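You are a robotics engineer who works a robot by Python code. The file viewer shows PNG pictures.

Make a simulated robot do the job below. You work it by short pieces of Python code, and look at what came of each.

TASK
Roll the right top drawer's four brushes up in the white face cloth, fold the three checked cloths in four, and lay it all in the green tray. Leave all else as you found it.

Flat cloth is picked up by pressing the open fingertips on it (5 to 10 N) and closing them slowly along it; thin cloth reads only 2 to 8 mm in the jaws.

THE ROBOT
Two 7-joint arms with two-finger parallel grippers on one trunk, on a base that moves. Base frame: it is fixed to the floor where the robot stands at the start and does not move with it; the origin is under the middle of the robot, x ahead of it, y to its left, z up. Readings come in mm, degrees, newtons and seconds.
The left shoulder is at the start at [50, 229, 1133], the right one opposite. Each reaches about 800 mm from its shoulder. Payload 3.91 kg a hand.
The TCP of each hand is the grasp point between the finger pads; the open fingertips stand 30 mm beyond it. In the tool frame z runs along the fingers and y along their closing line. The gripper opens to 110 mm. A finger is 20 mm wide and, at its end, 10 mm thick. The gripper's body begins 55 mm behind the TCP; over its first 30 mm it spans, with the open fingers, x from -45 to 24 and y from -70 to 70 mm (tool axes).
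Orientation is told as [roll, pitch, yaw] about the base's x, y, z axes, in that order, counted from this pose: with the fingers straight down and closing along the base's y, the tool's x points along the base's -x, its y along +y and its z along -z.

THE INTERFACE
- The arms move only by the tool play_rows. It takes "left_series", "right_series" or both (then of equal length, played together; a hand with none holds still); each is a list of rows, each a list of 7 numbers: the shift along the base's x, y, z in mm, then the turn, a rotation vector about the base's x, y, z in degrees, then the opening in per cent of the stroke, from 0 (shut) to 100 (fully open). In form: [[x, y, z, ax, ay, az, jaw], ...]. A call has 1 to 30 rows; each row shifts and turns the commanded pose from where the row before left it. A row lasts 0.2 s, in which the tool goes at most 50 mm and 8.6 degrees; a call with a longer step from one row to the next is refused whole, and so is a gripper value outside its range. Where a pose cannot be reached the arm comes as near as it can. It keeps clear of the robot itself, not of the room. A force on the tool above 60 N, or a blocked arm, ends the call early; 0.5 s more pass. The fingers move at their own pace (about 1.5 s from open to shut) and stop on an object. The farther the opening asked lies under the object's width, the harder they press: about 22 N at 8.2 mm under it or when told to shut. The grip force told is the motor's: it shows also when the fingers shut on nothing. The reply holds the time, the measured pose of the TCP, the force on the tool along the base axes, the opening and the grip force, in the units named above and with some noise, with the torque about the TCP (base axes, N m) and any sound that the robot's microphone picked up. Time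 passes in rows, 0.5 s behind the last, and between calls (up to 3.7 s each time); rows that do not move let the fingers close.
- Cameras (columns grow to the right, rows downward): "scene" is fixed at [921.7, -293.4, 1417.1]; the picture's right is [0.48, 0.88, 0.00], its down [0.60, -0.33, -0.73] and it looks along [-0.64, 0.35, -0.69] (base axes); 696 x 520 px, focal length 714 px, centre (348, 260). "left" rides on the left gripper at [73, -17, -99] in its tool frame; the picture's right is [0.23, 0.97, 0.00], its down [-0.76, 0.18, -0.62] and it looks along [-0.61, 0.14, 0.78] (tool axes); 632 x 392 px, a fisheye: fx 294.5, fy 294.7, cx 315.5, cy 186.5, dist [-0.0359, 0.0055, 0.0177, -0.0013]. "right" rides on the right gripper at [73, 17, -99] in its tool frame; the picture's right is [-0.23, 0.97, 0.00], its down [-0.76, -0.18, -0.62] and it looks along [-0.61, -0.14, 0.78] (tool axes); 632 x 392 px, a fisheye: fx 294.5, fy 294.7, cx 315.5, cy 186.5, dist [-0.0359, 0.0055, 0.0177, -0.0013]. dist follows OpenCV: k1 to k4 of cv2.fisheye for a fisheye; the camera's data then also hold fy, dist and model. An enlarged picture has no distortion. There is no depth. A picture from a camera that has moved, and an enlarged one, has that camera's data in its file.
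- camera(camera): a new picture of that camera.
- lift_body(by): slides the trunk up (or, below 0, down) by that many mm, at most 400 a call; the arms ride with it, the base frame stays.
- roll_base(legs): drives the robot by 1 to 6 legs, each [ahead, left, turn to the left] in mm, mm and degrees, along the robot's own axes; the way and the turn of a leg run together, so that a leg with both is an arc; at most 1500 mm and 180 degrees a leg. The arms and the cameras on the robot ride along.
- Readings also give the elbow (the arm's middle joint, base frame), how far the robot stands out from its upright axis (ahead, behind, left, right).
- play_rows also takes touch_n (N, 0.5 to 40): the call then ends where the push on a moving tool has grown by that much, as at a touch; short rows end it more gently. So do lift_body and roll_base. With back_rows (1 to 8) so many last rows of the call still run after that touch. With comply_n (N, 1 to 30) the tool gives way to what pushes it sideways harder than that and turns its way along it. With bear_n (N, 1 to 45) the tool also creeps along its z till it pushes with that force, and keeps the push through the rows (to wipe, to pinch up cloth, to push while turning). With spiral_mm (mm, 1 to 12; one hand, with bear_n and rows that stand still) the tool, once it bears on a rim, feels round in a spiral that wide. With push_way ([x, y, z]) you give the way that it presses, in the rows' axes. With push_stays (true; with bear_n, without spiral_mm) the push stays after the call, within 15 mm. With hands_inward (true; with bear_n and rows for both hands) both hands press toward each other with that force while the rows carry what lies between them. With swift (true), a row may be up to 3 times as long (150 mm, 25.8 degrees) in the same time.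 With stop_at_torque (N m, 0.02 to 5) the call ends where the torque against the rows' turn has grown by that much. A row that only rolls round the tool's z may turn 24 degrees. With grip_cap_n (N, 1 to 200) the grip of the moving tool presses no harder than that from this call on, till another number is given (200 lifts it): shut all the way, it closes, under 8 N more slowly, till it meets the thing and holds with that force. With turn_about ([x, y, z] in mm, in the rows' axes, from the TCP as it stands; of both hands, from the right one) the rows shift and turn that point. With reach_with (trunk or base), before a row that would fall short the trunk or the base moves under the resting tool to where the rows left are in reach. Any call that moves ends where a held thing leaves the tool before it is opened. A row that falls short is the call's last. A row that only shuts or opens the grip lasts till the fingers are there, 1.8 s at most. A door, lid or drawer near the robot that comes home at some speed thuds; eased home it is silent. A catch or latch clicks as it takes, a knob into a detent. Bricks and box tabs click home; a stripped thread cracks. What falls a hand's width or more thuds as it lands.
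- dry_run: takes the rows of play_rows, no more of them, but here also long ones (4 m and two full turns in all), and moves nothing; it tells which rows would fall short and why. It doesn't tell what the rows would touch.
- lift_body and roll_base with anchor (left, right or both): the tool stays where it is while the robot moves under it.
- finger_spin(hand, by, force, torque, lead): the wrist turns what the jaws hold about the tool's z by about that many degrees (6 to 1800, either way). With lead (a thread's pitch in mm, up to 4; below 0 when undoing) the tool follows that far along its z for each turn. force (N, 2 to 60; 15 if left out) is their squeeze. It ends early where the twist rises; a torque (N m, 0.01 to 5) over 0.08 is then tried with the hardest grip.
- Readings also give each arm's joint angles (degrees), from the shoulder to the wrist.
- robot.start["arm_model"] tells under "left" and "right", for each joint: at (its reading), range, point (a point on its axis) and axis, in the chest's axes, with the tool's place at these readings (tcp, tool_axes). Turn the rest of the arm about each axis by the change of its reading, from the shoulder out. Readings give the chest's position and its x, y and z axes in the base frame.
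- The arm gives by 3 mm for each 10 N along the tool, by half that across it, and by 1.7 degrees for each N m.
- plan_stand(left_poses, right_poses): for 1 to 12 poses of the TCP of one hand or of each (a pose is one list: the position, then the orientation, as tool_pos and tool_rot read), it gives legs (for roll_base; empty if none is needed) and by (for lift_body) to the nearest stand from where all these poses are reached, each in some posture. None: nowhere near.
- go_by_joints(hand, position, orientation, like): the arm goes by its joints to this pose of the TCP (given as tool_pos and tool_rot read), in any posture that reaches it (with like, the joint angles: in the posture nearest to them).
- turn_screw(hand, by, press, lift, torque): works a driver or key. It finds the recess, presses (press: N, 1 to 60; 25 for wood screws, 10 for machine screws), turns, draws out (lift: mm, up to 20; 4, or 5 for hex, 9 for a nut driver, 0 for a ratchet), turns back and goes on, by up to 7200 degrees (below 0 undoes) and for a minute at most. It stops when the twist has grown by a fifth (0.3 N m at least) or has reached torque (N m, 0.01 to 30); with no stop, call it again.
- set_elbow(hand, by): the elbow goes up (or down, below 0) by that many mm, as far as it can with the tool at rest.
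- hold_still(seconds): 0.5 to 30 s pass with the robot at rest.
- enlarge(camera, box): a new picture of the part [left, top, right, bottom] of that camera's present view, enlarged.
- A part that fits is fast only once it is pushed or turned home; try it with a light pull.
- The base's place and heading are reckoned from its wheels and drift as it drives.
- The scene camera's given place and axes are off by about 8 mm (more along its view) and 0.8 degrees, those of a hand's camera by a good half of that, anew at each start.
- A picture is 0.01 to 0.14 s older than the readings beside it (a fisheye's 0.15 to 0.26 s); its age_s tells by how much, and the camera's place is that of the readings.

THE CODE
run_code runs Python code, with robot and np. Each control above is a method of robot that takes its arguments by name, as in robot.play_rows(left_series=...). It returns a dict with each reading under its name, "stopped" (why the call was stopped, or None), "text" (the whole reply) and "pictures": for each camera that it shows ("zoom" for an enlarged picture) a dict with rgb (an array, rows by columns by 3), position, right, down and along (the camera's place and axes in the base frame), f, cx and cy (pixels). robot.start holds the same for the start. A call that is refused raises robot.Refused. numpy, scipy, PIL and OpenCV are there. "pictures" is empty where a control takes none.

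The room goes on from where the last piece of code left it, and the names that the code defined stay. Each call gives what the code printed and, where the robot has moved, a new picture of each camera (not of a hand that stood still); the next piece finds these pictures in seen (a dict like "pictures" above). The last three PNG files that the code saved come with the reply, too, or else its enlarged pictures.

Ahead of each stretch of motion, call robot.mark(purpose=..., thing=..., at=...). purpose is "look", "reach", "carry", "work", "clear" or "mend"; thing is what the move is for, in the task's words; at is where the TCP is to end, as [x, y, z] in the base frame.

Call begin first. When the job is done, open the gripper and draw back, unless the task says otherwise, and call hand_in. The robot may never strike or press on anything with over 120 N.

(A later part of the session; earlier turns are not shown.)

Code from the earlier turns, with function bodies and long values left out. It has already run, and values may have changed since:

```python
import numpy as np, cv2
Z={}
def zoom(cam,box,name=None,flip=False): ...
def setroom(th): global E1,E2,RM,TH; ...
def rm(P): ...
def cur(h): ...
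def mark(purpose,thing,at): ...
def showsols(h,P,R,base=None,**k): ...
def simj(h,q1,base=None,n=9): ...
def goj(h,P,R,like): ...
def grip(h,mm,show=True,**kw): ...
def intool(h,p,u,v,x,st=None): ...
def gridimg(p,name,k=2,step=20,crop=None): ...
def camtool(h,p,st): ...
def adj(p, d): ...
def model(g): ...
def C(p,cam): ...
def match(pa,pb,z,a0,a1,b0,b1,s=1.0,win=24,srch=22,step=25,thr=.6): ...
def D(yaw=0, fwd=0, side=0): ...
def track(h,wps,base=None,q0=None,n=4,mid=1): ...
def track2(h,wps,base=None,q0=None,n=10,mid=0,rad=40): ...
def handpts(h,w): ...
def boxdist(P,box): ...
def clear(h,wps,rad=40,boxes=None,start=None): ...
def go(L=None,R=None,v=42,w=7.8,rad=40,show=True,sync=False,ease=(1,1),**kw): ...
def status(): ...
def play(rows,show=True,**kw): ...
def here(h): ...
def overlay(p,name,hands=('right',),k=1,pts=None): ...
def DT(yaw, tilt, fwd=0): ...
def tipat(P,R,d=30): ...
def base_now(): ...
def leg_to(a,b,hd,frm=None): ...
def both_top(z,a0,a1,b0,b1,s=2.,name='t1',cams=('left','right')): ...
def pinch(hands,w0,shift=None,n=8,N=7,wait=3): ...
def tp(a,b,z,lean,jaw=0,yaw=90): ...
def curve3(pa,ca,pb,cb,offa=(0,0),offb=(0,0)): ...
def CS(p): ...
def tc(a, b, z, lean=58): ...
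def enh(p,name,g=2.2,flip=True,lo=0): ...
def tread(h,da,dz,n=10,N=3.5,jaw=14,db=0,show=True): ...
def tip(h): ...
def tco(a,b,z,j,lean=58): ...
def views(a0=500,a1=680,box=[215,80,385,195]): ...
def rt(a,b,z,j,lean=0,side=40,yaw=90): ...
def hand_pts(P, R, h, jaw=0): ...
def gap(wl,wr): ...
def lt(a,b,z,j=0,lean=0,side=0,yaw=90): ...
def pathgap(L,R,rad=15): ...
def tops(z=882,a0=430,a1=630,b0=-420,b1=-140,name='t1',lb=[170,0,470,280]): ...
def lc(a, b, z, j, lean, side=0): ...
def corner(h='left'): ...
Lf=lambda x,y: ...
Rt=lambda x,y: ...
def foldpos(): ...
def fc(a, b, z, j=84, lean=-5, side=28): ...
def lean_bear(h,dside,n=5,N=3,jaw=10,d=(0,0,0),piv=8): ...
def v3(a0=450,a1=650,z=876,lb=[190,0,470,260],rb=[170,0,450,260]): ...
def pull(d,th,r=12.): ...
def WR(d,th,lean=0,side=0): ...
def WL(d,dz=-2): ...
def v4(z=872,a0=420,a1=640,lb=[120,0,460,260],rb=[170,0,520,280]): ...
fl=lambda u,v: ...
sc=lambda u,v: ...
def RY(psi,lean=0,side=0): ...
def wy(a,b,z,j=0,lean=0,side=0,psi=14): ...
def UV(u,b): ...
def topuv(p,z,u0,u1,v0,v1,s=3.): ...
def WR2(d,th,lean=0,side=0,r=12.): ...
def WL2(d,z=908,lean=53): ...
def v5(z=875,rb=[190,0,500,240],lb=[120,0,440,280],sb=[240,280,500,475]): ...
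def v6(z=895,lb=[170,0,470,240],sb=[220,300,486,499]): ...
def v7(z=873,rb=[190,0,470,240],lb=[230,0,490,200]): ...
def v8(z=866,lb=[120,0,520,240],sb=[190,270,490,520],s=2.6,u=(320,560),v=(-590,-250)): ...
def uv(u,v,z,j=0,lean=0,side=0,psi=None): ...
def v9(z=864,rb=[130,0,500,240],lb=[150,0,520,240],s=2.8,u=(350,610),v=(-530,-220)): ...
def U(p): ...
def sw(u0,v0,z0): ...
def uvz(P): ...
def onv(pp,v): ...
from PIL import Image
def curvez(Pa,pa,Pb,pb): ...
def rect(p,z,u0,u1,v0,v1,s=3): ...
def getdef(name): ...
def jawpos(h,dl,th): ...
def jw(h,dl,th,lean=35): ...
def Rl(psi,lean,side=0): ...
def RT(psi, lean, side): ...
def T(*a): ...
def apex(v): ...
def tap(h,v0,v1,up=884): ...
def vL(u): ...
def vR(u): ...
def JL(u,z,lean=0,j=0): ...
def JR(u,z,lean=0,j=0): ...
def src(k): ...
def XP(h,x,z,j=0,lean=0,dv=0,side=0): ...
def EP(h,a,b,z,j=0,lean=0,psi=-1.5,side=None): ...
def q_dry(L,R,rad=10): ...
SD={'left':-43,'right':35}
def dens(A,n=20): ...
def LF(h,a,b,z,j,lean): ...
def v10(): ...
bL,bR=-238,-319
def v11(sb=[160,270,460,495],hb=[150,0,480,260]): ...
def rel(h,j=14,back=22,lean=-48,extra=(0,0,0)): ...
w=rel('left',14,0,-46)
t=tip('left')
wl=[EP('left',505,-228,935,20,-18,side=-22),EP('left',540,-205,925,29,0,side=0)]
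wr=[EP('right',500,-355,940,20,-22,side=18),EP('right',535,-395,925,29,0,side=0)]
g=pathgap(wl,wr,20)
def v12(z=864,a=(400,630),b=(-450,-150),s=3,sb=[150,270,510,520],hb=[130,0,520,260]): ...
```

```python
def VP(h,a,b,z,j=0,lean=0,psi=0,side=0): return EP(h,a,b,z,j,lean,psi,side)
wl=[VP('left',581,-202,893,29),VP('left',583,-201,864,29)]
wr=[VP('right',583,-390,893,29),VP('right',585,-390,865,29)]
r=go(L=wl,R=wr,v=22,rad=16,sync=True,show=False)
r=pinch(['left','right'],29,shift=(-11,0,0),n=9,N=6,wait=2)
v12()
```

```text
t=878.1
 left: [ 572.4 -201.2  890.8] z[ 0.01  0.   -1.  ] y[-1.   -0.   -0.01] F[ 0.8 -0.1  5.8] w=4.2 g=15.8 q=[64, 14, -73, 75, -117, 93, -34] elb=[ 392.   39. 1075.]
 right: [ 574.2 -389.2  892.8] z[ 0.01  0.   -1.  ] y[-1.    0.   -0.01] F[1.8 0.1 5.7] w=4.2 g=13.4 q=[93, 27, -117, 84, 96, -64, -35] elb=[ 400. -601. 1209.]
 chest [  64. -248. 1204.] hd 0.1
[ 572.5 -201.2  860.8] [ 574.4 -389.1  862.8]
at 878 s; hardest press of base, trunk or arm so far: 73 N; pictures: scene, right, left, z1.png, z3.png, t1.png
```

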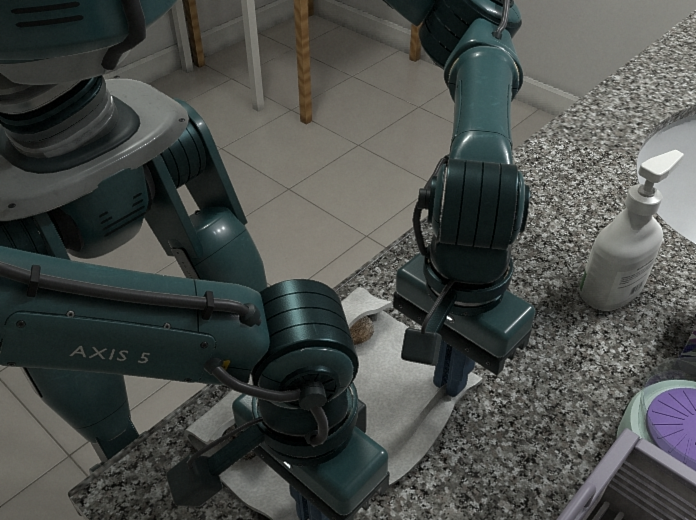

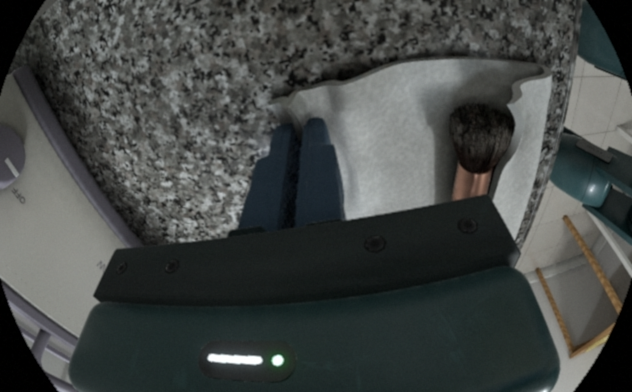

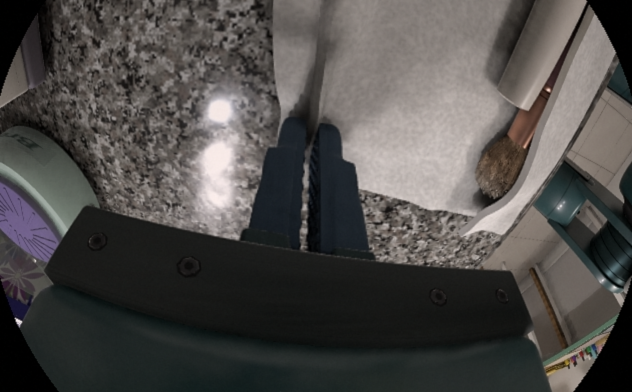

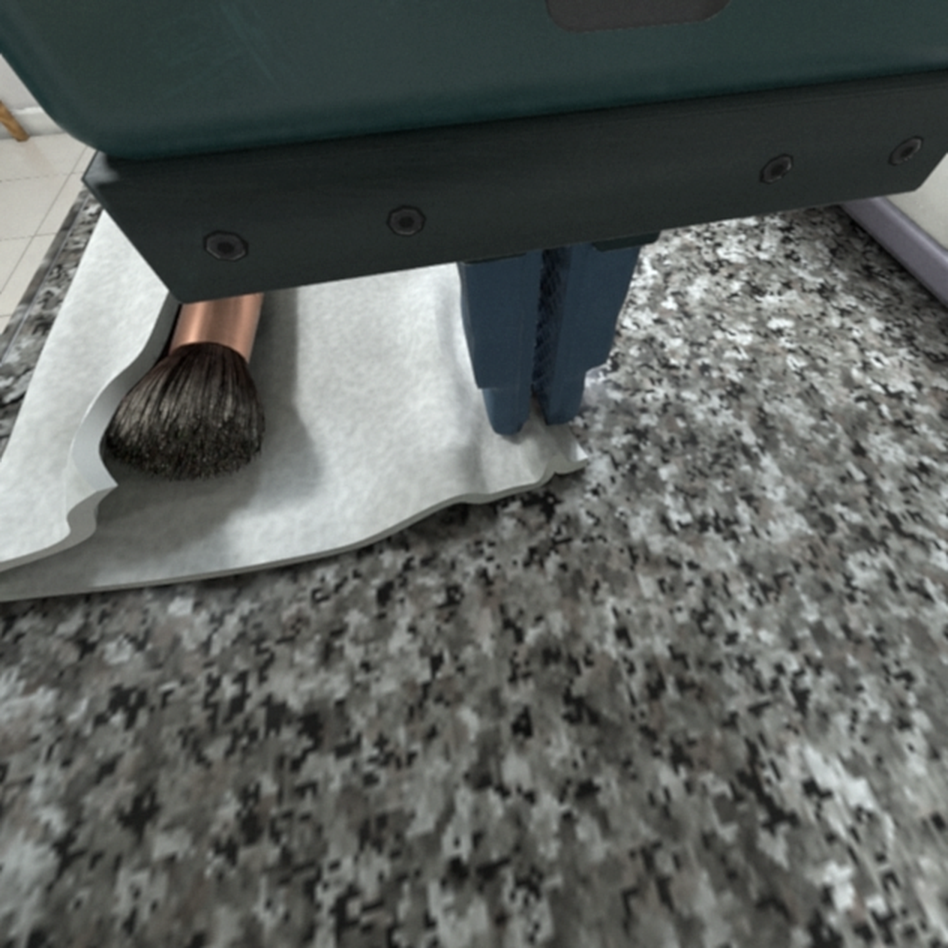

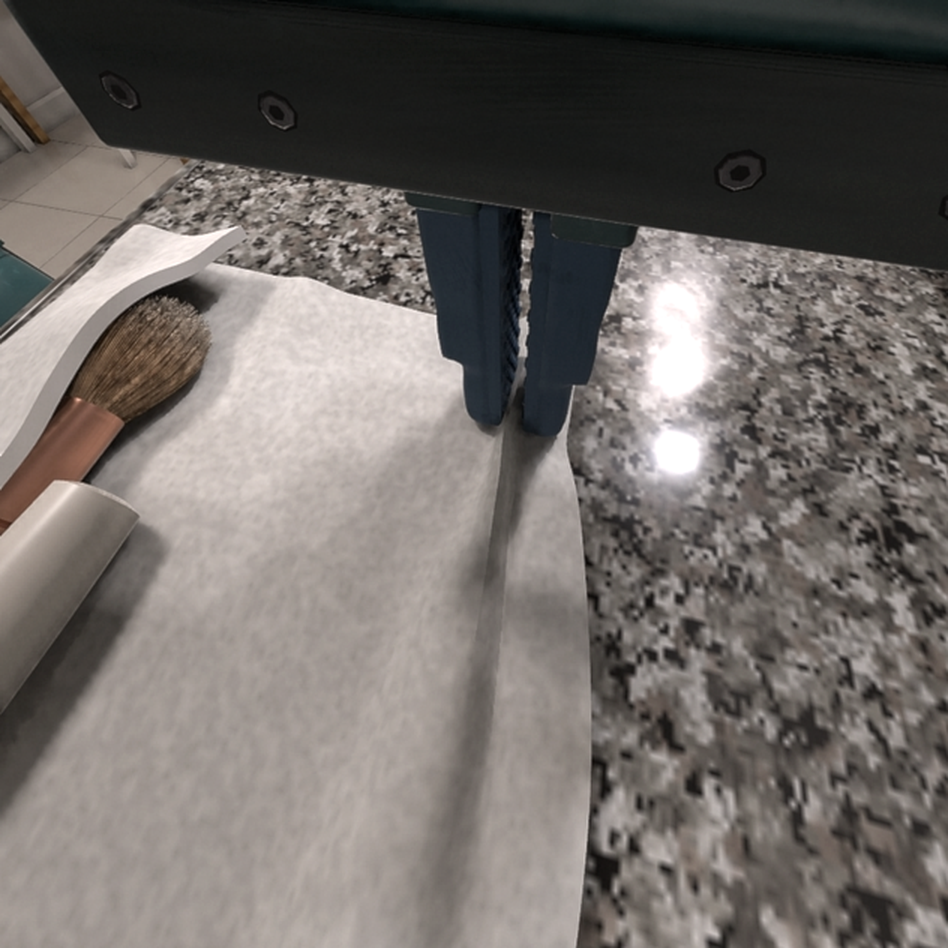

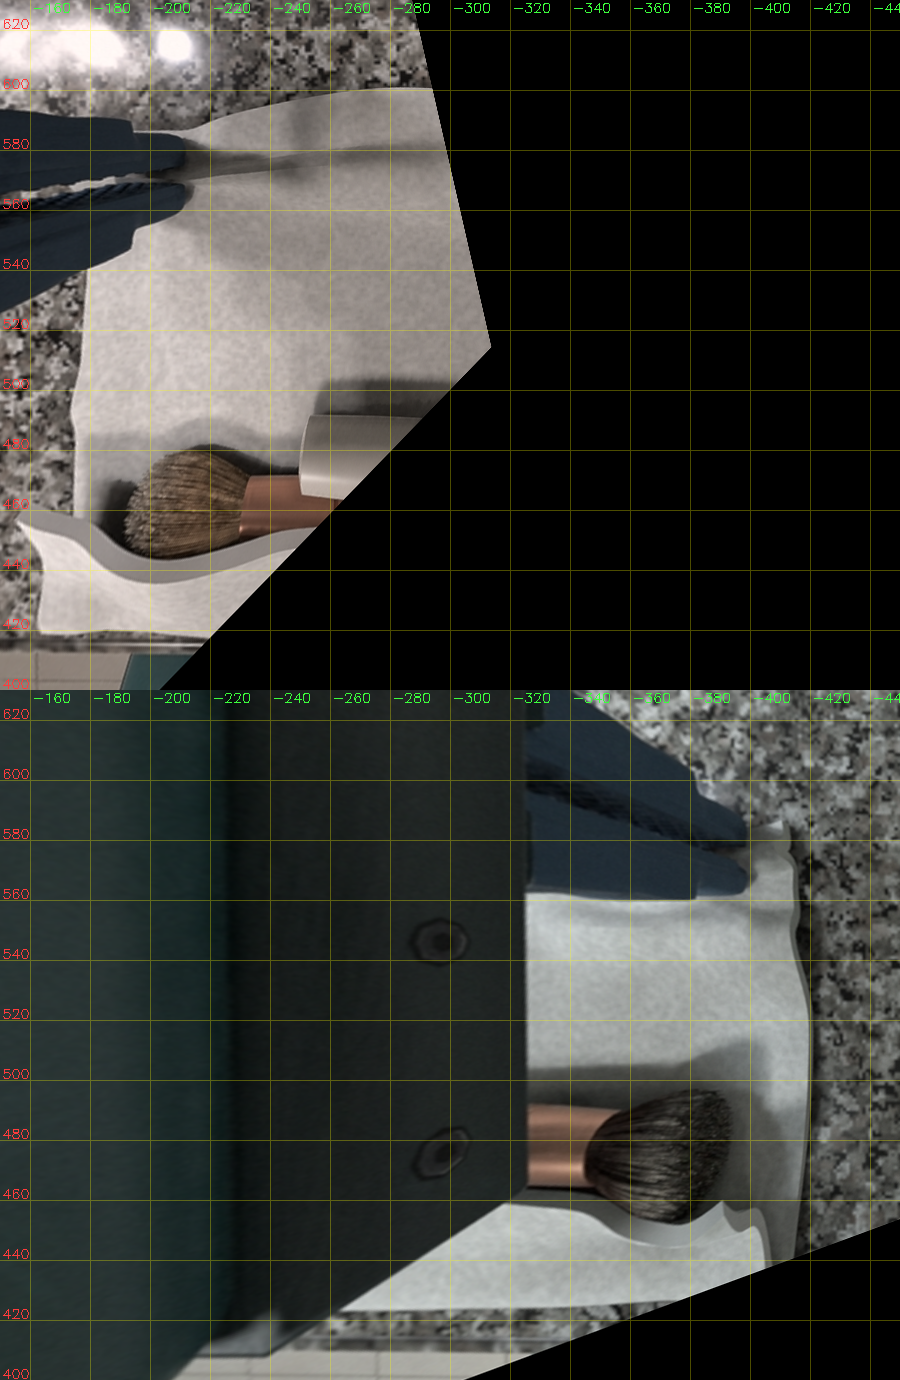

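```python
def inv(h,th,dl=0):
    r_,zc,L_={'left':(13.5,874.5,85),'right':(18.5,880,86.5)}[h]; t=np.radians(th); l=L_+dl-r_*t
    return 485+r_*np.sin(t)+l*np.cos(t), zc-r_*np.cos(t)+l*np.sin(t)
BB={'left':-201,'right':-389}
def IV(h,th,lean,dl=0,dz=0,j=0):
    a_,z_=inv(h,th,dl); return VP(h,a_,BB[h],z_+dz,j,lean)
print([np.round(inv(h,t)) for h in BB for t in(20,45,70,95,120,140,160,180)])
wl=[IV('left',t,l) for t,l in((20,0),(45,3),(70,10),(95,18),(115,26))]
wr=[IV('right',t,l) for t,l in((20,0),(45,3),(70,10),(95,18),(115,26))]
g=pathgap(wl,wr,12); assert min(g)>20,g
mark('work','face cloth: roll the far flap over the brushes',VP('right',452,-389,900,0,38)[0])
r=go(L=wl,R=wr,v=9,w=4,rad=12,sync=True)
v12(878,a=(400,560))
```

```text
[array([565., 889.]), array([547., 918.]), array([521., 934.]), array([493., 938.]), array([468., 930.]), array([454., 918.]), array([445., 903.]), array([442., 888.]), array([567., 890.]), array([549., 918.]), array([524., 934.]), array([499., 937.]), array([477., 931.]), array([465., 921.]), array([459., 909.]), array([457., 898.])]
t=882.4
 left: [ 458.6 -200.6  956.7] z[ 0.43 -0.   -0.9 ] y[-0.9   0.   -0.43] F[-1.2 -1.5  0.1] w=4.1 g=15.0 q=[66, 26, -82, 123, -136, 100, -1] elb=[ 378.   98. 1087.]
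 right: [ 466.8 -389.3  957.1] z[ 0.43 -0.   -0.9 ] y[-0.9  -0.   -0.43] F[0.2 1.3 0.3] w=3.7 g=22.2 q=[106, 39, -123, 130, 56, -67, 10] elb=[ 361. -658. 1260.]
 chest [  65. -248. 1203.] hd 0.1
[ 471.7 -200.7  929.7] [ 479.7 -389.3  930. ]
at 882 s; hardest press of base, trunk or arm so far: 73 N; pictures: scene, right, left, z1.png, z3.png, t1.png
```

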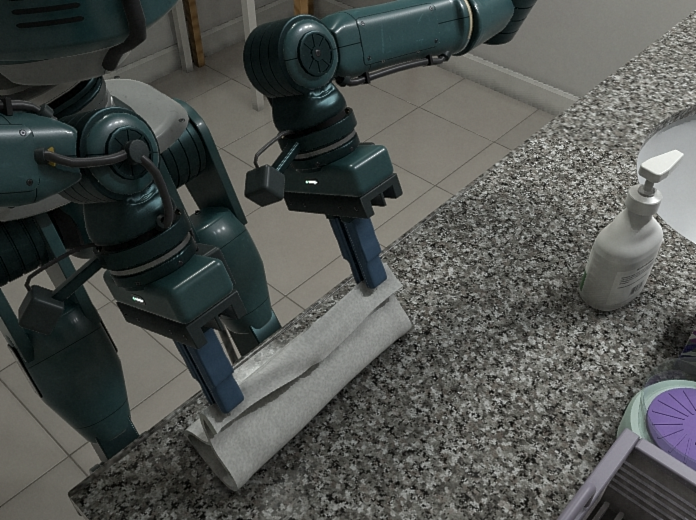

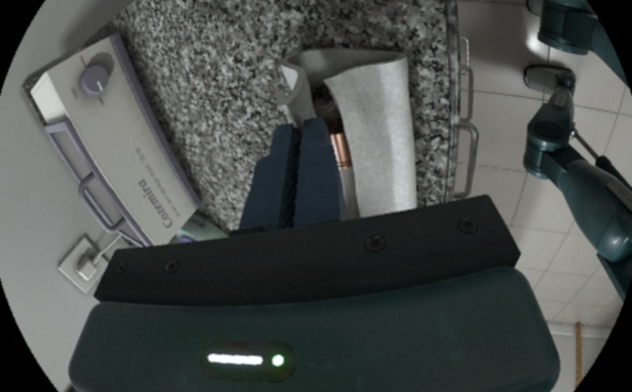

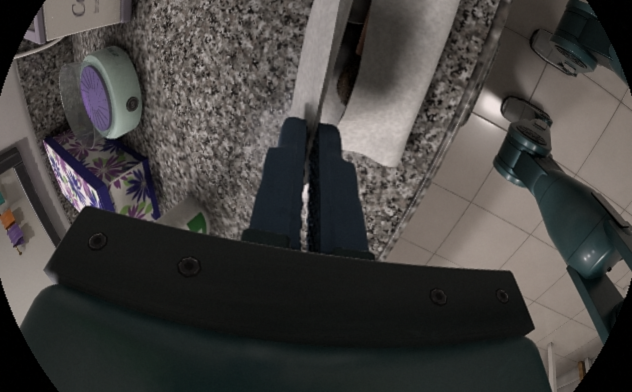

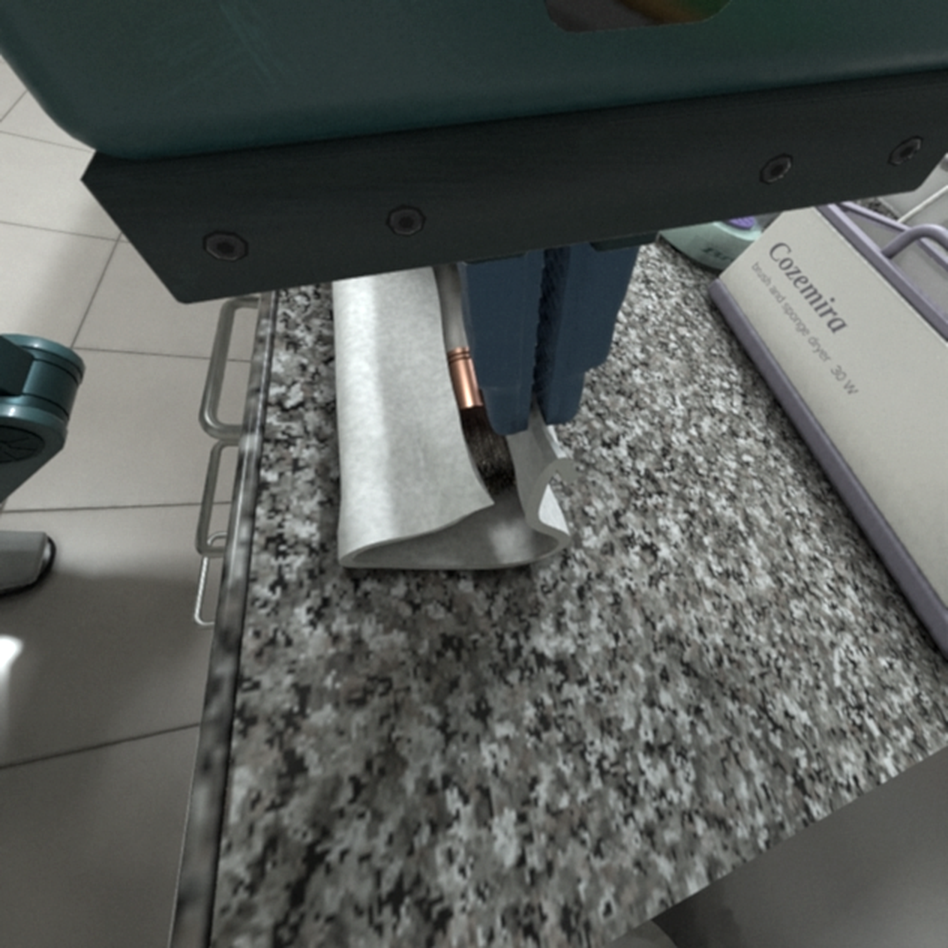

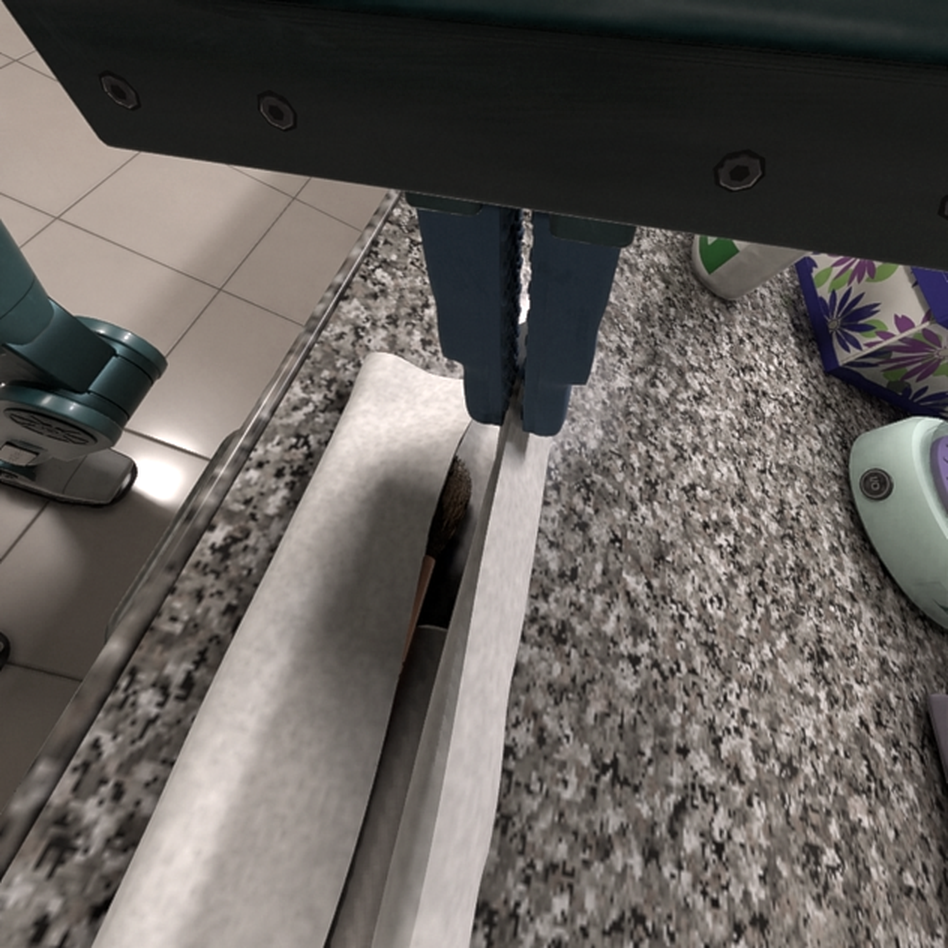

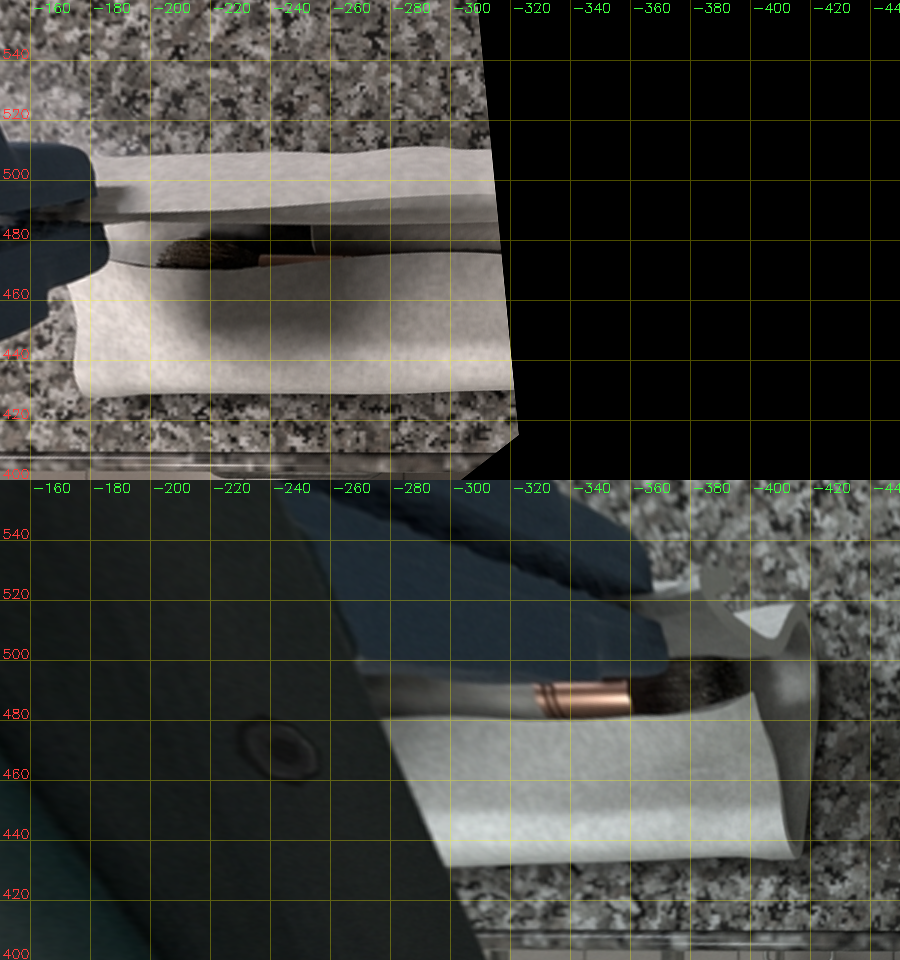

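```python
BB={'left':-202,'right':-388}
wl=[IV('left',128,33,5),IV('left',142,38,6)]
wr=[IV('right',128,33,6),IV('right',142,38,8)]
r=go(L=wl,R=wr,v=6,w=4,rad=8,sync=True)
v12(878,a=(400,560))
enh(zoom('right',[230,20,430,160],'z1'),'z1',1.3,True); zoom('scene',[160,270,440,500],'z2')
```

```text
t=884.2
 left: [ 429.8 -202.2  944. ] z[ 0.62 -0.   -0.79] y[-0.79 -0.   -0.62] F[-1.1 -0.1  0.2] w=4.1 g=15.1 q=[74, 23, -101, 131, -149, 99, 18] elb=[ 395.   86. 1119.]
 right: [ 440.1 -388.3  948.4] z[ 0.61  0.   -0.79] y[-0.79  0.   -0.61] F[ 0.7 -0.1  0.2] w=3.6 g=22.3 q=[100, 38, -127, 139, 33, -78, 27] elb=[ 370. -652. 1235.]
 chest [  65. -248. 1204.] hd 0.1
[ 448.3 -202.2  920.4] [ 458.5 -388.3  924.7]
at 884 s; hardest press of base, trunk or arm so far: 73 N; pictures: scene, right, left, t1.png, z1.png, z2.png
```

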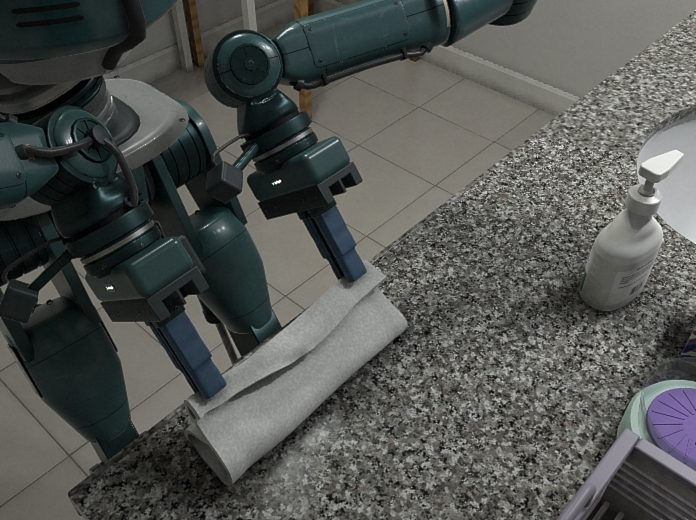

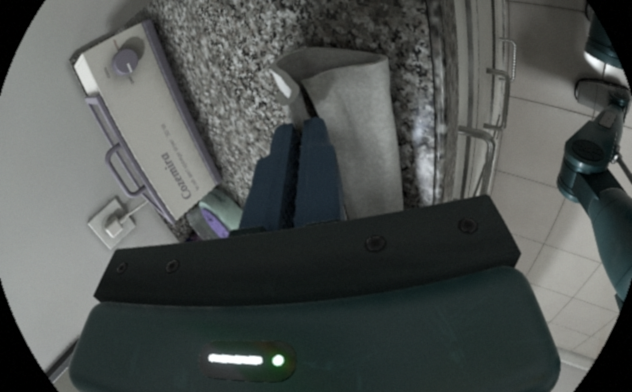

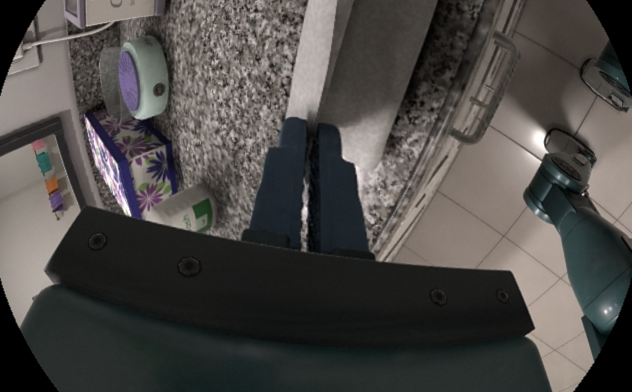

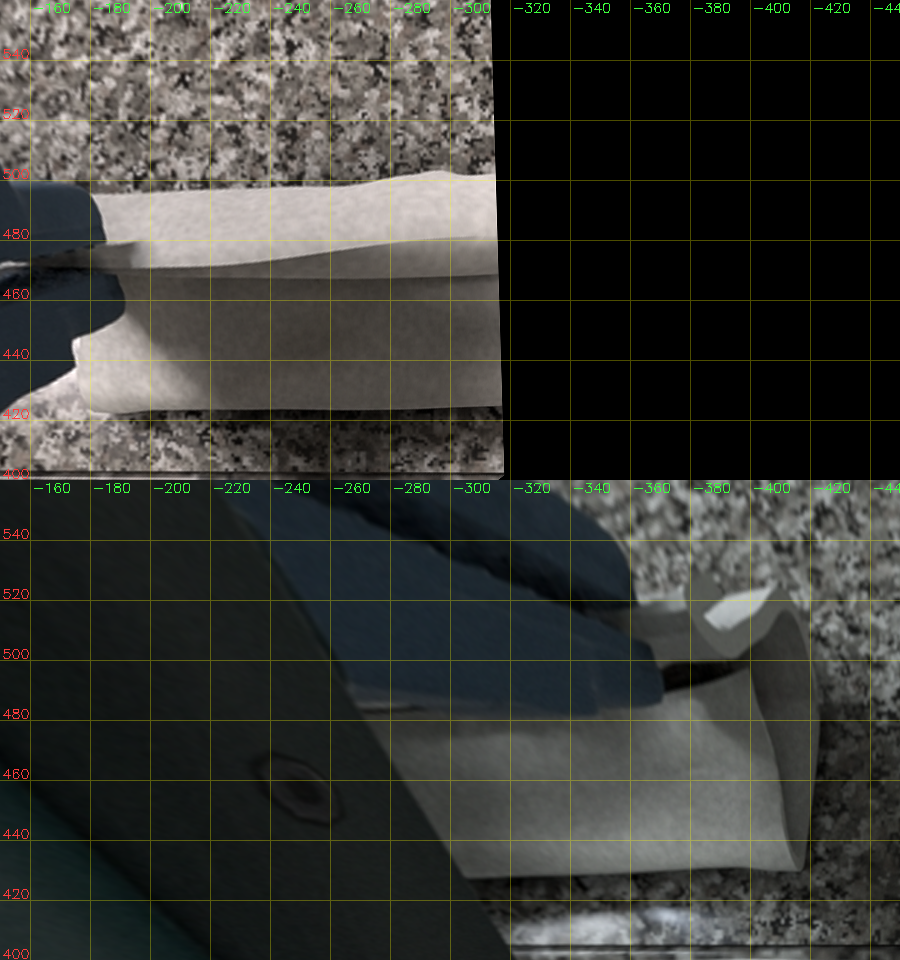

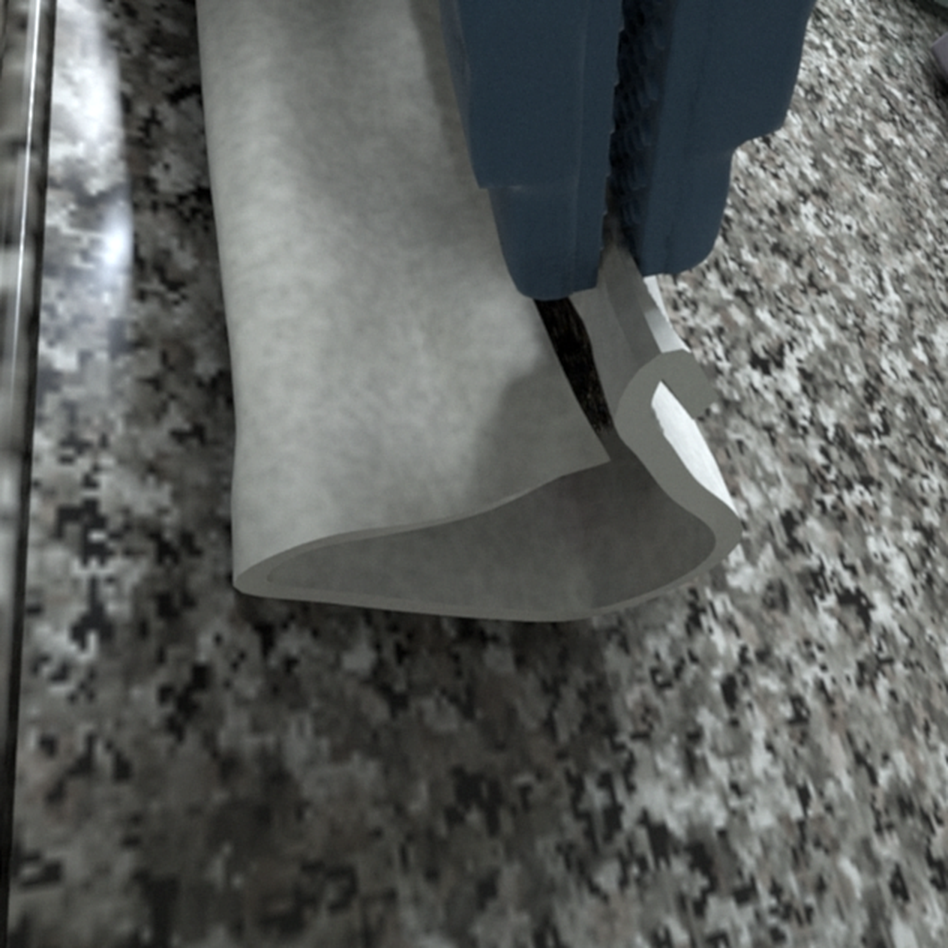

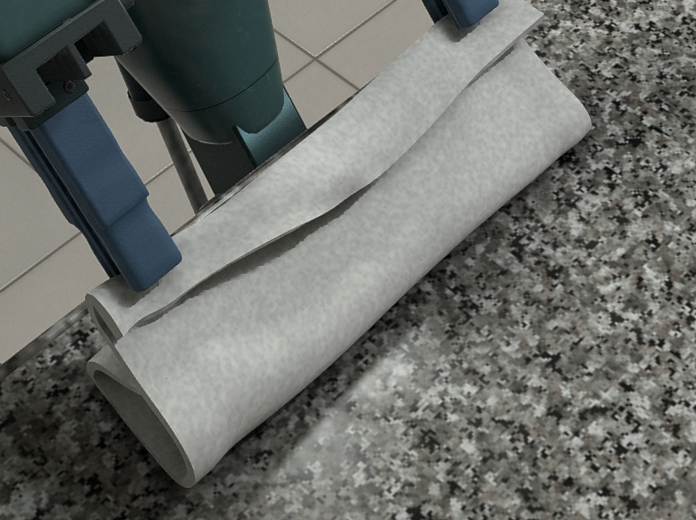

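```python
wl=[IV('left',160,38,6),IV('left',180,38,5)]
wr=[IV('right',160,38,8),IV('right',183,38,7)]
print([np.round(inv(*x)) for x in(('left',180,5),('right',183,7))])
r=go(L=wl,R=wr,v=6,w=4,rad=8,sync=True)
v12(878,a=(400,560))
enh(zoom('right',[230,20,430,160],'z1'),'z1',1.3,True); zoom('scene',[160,270,440,500],'z2')
```

```text
[array([437., 888.]), array([450., 897.])]
t=886.4
 left: [ 419.1 -201.9  912.3] z[ 0.61 -0.   -0.79] y[-0.79 -0.   -0.61] F[-1.  -0.4  0.5] w=4.1 g=15.0 q=[77, 20, -112, 129, -151, 94, 26] elb=[ 402.   73. 1133.]
 right: [ 431.9 -388.   920.1] z[ 0.61 -0.   -0.79] y[-0.79  0.   -0.61] F[0.4 0.1 0.2] w=3.6 g=22.3 q=[92, 37, -127, 138, 26, -80, 27] elb=[ 372. -652. 1202.]
 chest [  65. -248. 1205.] hd 0.1
[ 437.6 -201.9  888.6] [ 450.3 -388.   896.4]
at 887 s; hardest press of base, trunk or arm so far: 73 N; pictures: scene, right, left, t1.png, z1.png, z2.png
```

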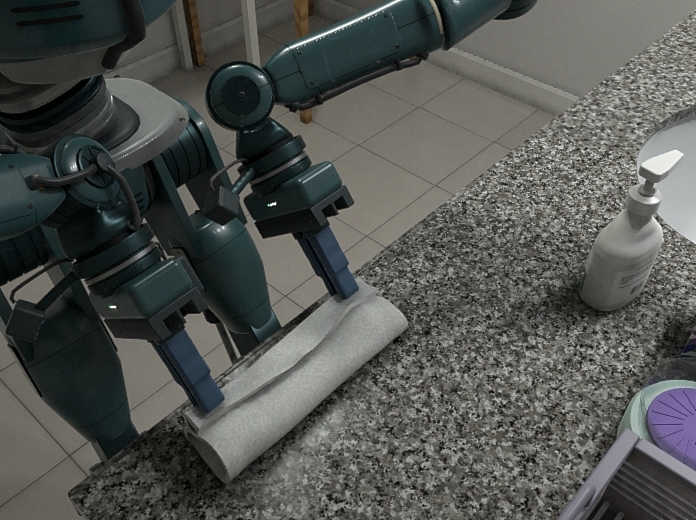

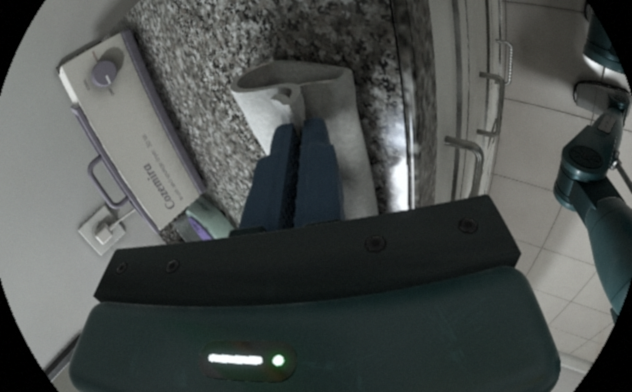

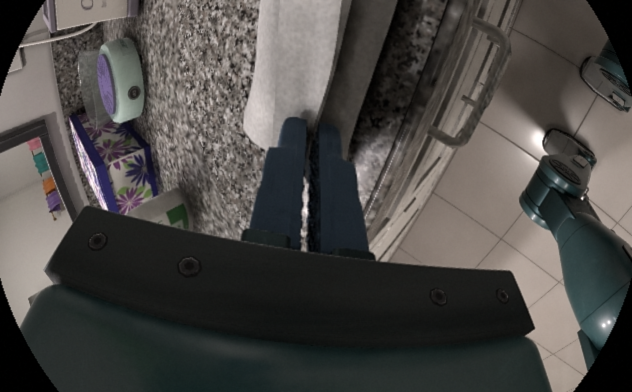

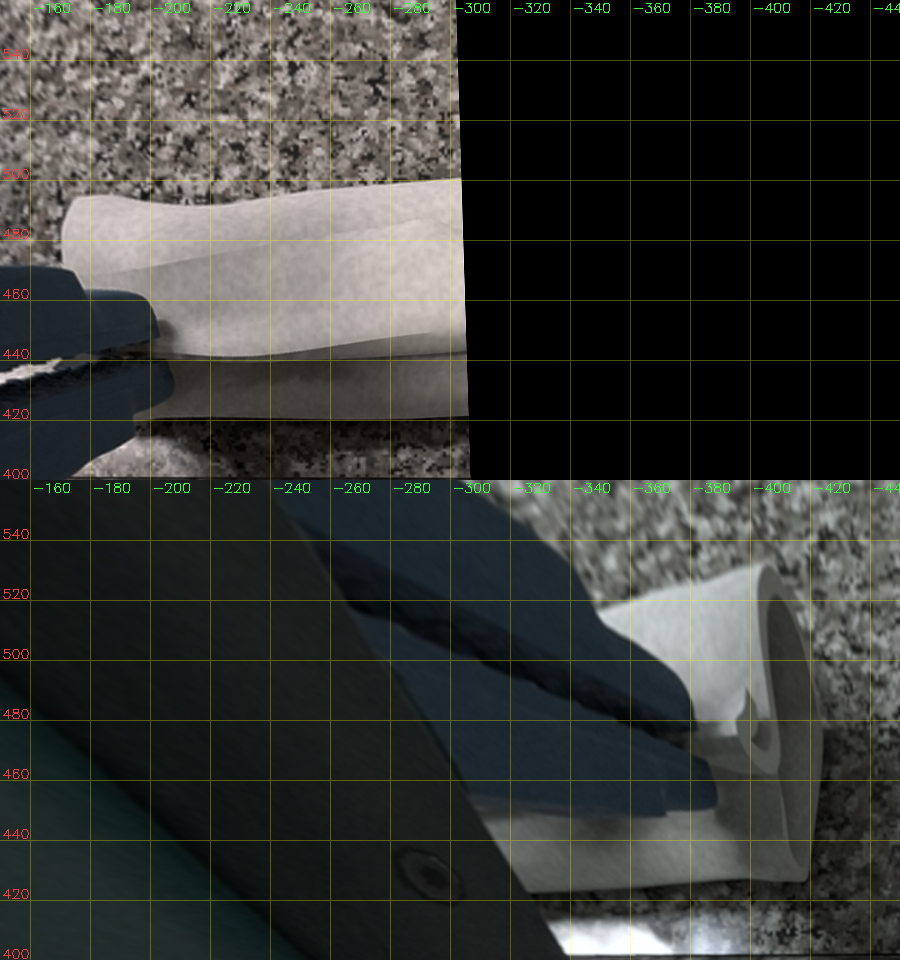

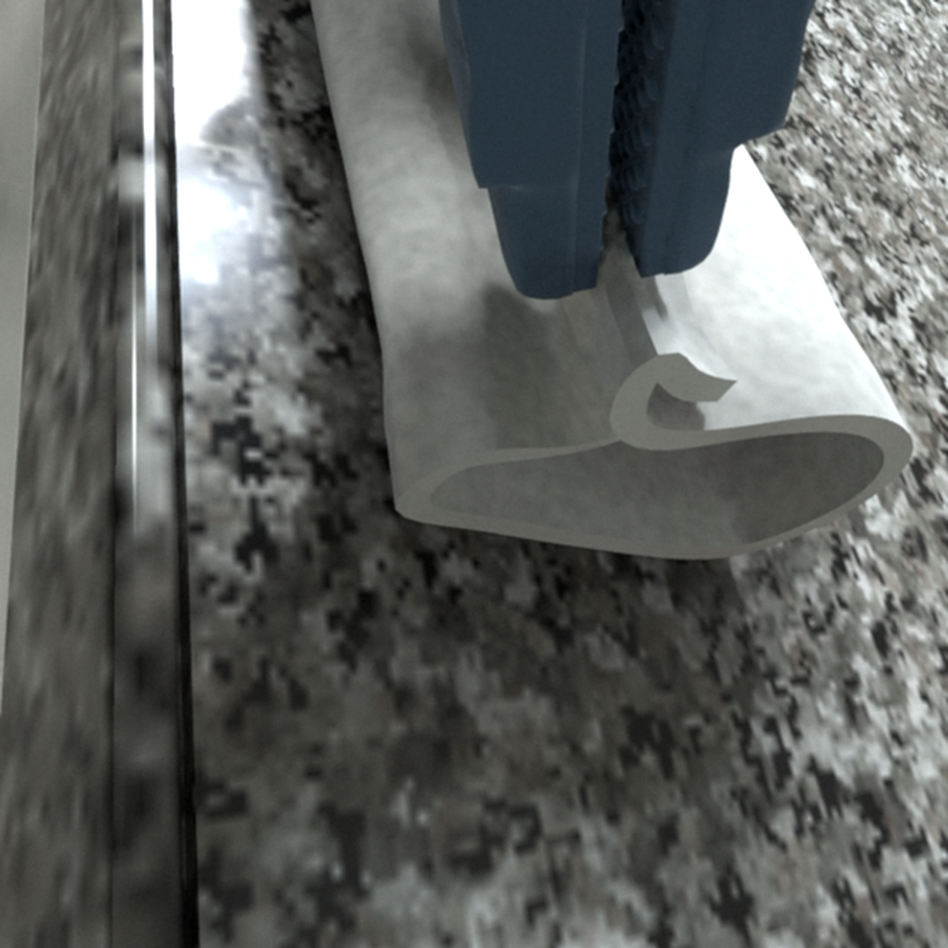

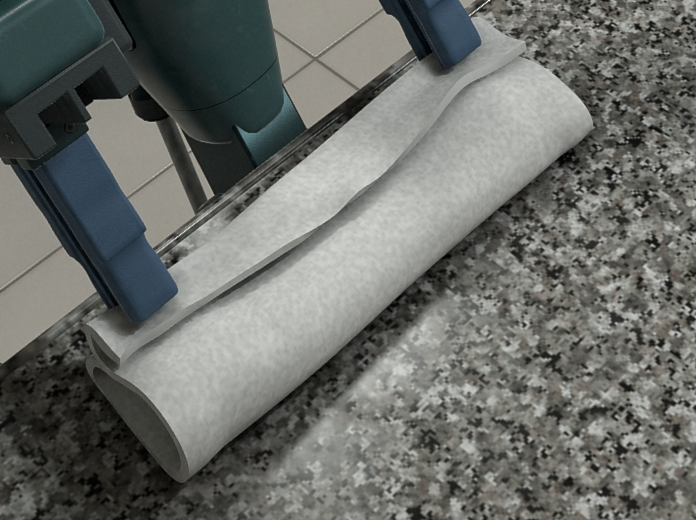

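```python
r=go(R=[VP('right',448.5,-388,893.5,0,38)],v=3,show=False)
r=go(R=[VP('right',445,-388,891.5,16,38)],v=1.5,show=False)
r=go(R=[VP('right',436,-388,904,16,34),VP('right',440,-388,925,16,25)],v=8,w=4,rad=6)
v12(885,a=(400,560))
enh(zoom('right',[230,20,430,200],'z1'),'z1',1.3,True); zoom('scene',[160,270,440,500],'z2')
```

```text
t=890.4
 left: [ 419.1 -201.6  912.1] z[ 0.61 -0.   -0.79] y[-0.79 -0.   -0.61] F[-1.   0.   0.4] w=4.1 g=15.3 q=[78, 20, -112, 129, -151, 94, 26] elb=[ 402.   73. 1133.]
 right: [ 427.  -388.1  951.9] z[ 0.42  0.   -0.91] y[-0.91 -0.   -0.42] F[ 0.3 -0.4  0.2] w=16.3 g=0.0 q=[100, 41, -120, 137, 51, -73, 15] elb=[ 358. -667. 1238.]
 chest [  65. -248. 1204.] hd 0.1
[ 437.5 -201.7  888.4] [ 439.7 -388.   924.7]
at 890 s; hardest press of base, trunk or arm so far: 73 N; pictures: scene, right, t1.png, z1.png, z2.png
```

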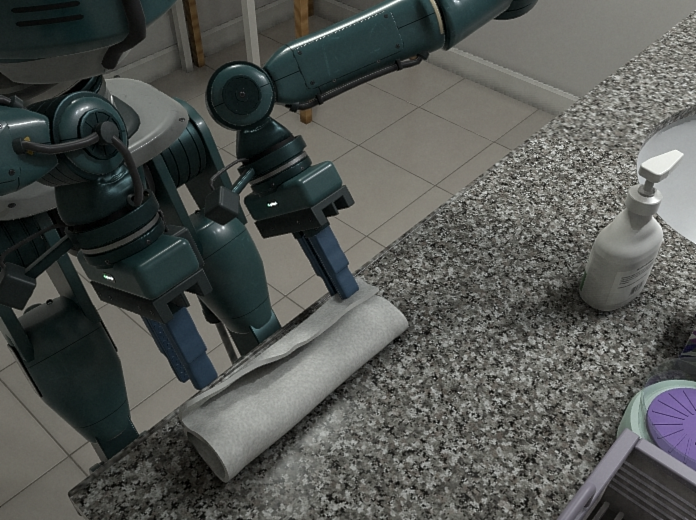

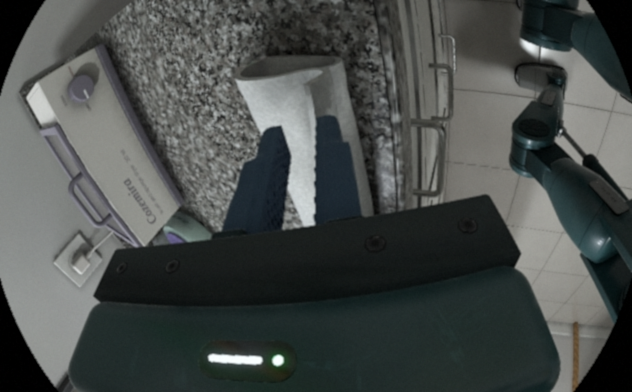

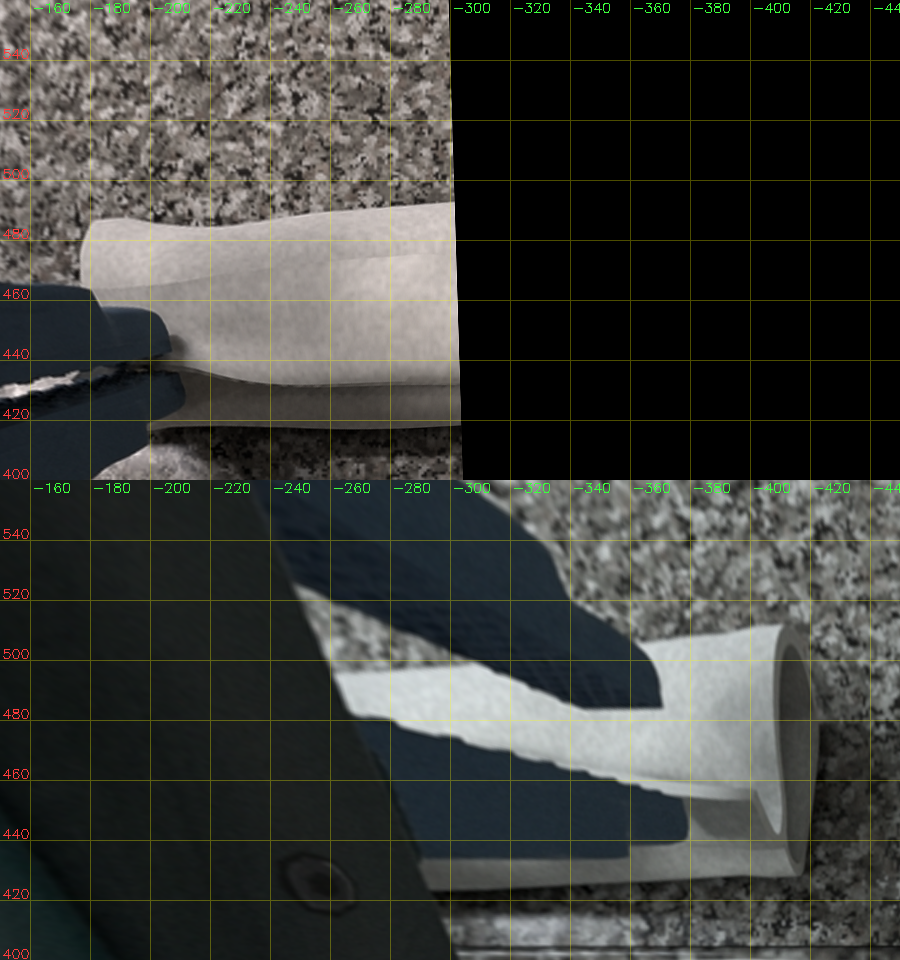

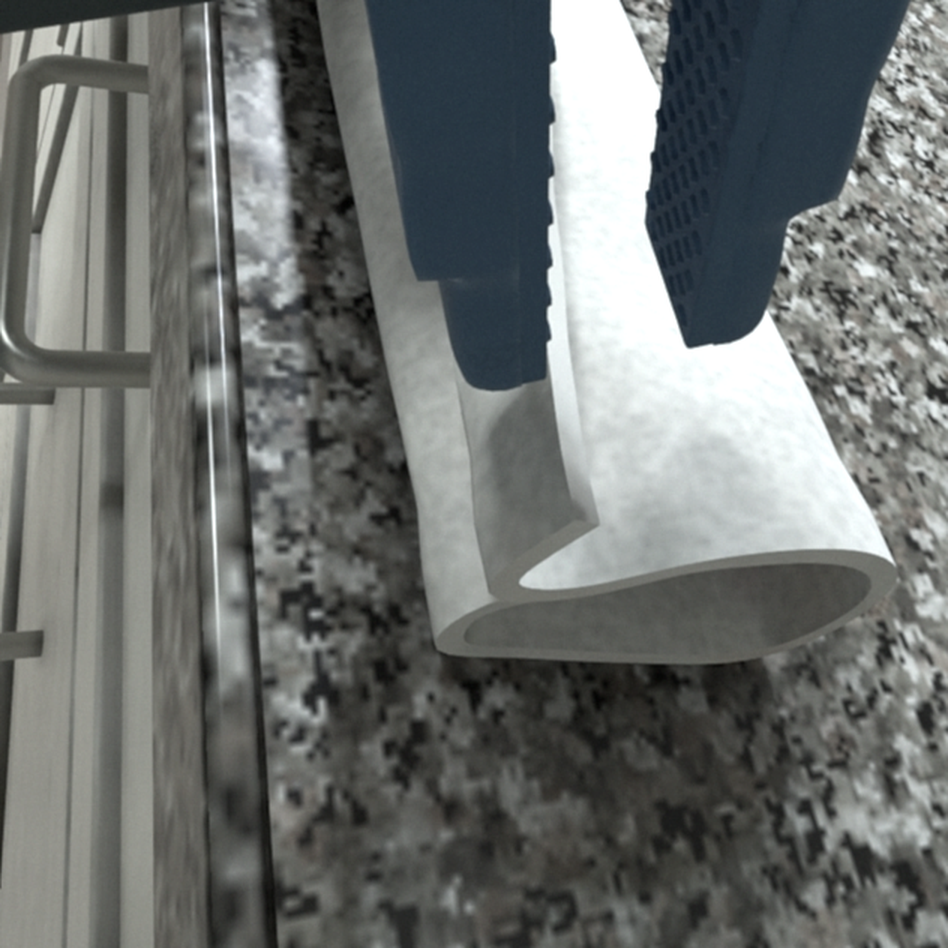

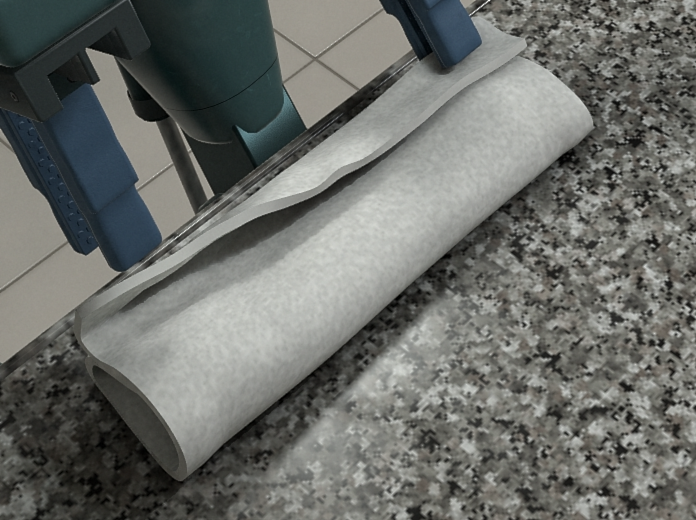

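```python
r=go(L=[VP('left',436,-202,885.5,0,38)],v=3,show=False)
r=go(L=[VP('left',432.5,-202,883.5,16,38)],v=1.5,show=False)
wl=[VP('left',424,-202,897,16,34),VP('left',430,-205,925,16,22,0,-4),VP('left',470,-218,930,0,8,0,-10)]
wr=[VP('right',445,-384,930,12,22),VP('right',458,-372,935,6,15,0,4),VP('right',474,-352,932,0,8,0,8)]
g=pathgap(wl,wr,10); assert min(g)>20,g
r=go(L=wl,R=wr,v=14,w=5,rad=10,sync=True)
v12(885,a=(400,560))
enh(zoom('right',[230,20,430,200],'z1'),'z1',1.3,True); enh(zoom('left',[200,0,480,250],'z3'),'z3',1.1,True); zoom('scene',[160,270,440,500],'z2')
```

```text
t=894.5
 left: [ 466.2 -212.   960. ] z[ 0.14 -0.17 -0.98] y[-0.99 -0.   -0.14] F[-1.1  0.2  0.1] w=0.0 g=17.0 q=[81, 29, -92, 114, -106, 77, -5] elb=[ 391.  117. 1162.]
 right: [ 470.1 -356.3  962. ] z[ 0.13  0.14 -0.98] y[-0.99 -0.   -0.13] F[ 0.  -0.2  0.5] w=0.0 g=17.1 q=[101, 39, -114, 118, 83, -62, -10] elb=[ 365. -657. 1244.]
 chest [  65. -248. 1204.] hd 0.1
[ 470.4 -217.1  930.7] [ 474.  -352.2  932.5]
at 895 s; hardest press of base, trunk or arm so far: 73 N; pictures: scene, right, left, z1.png, z3.png, z2.png
```

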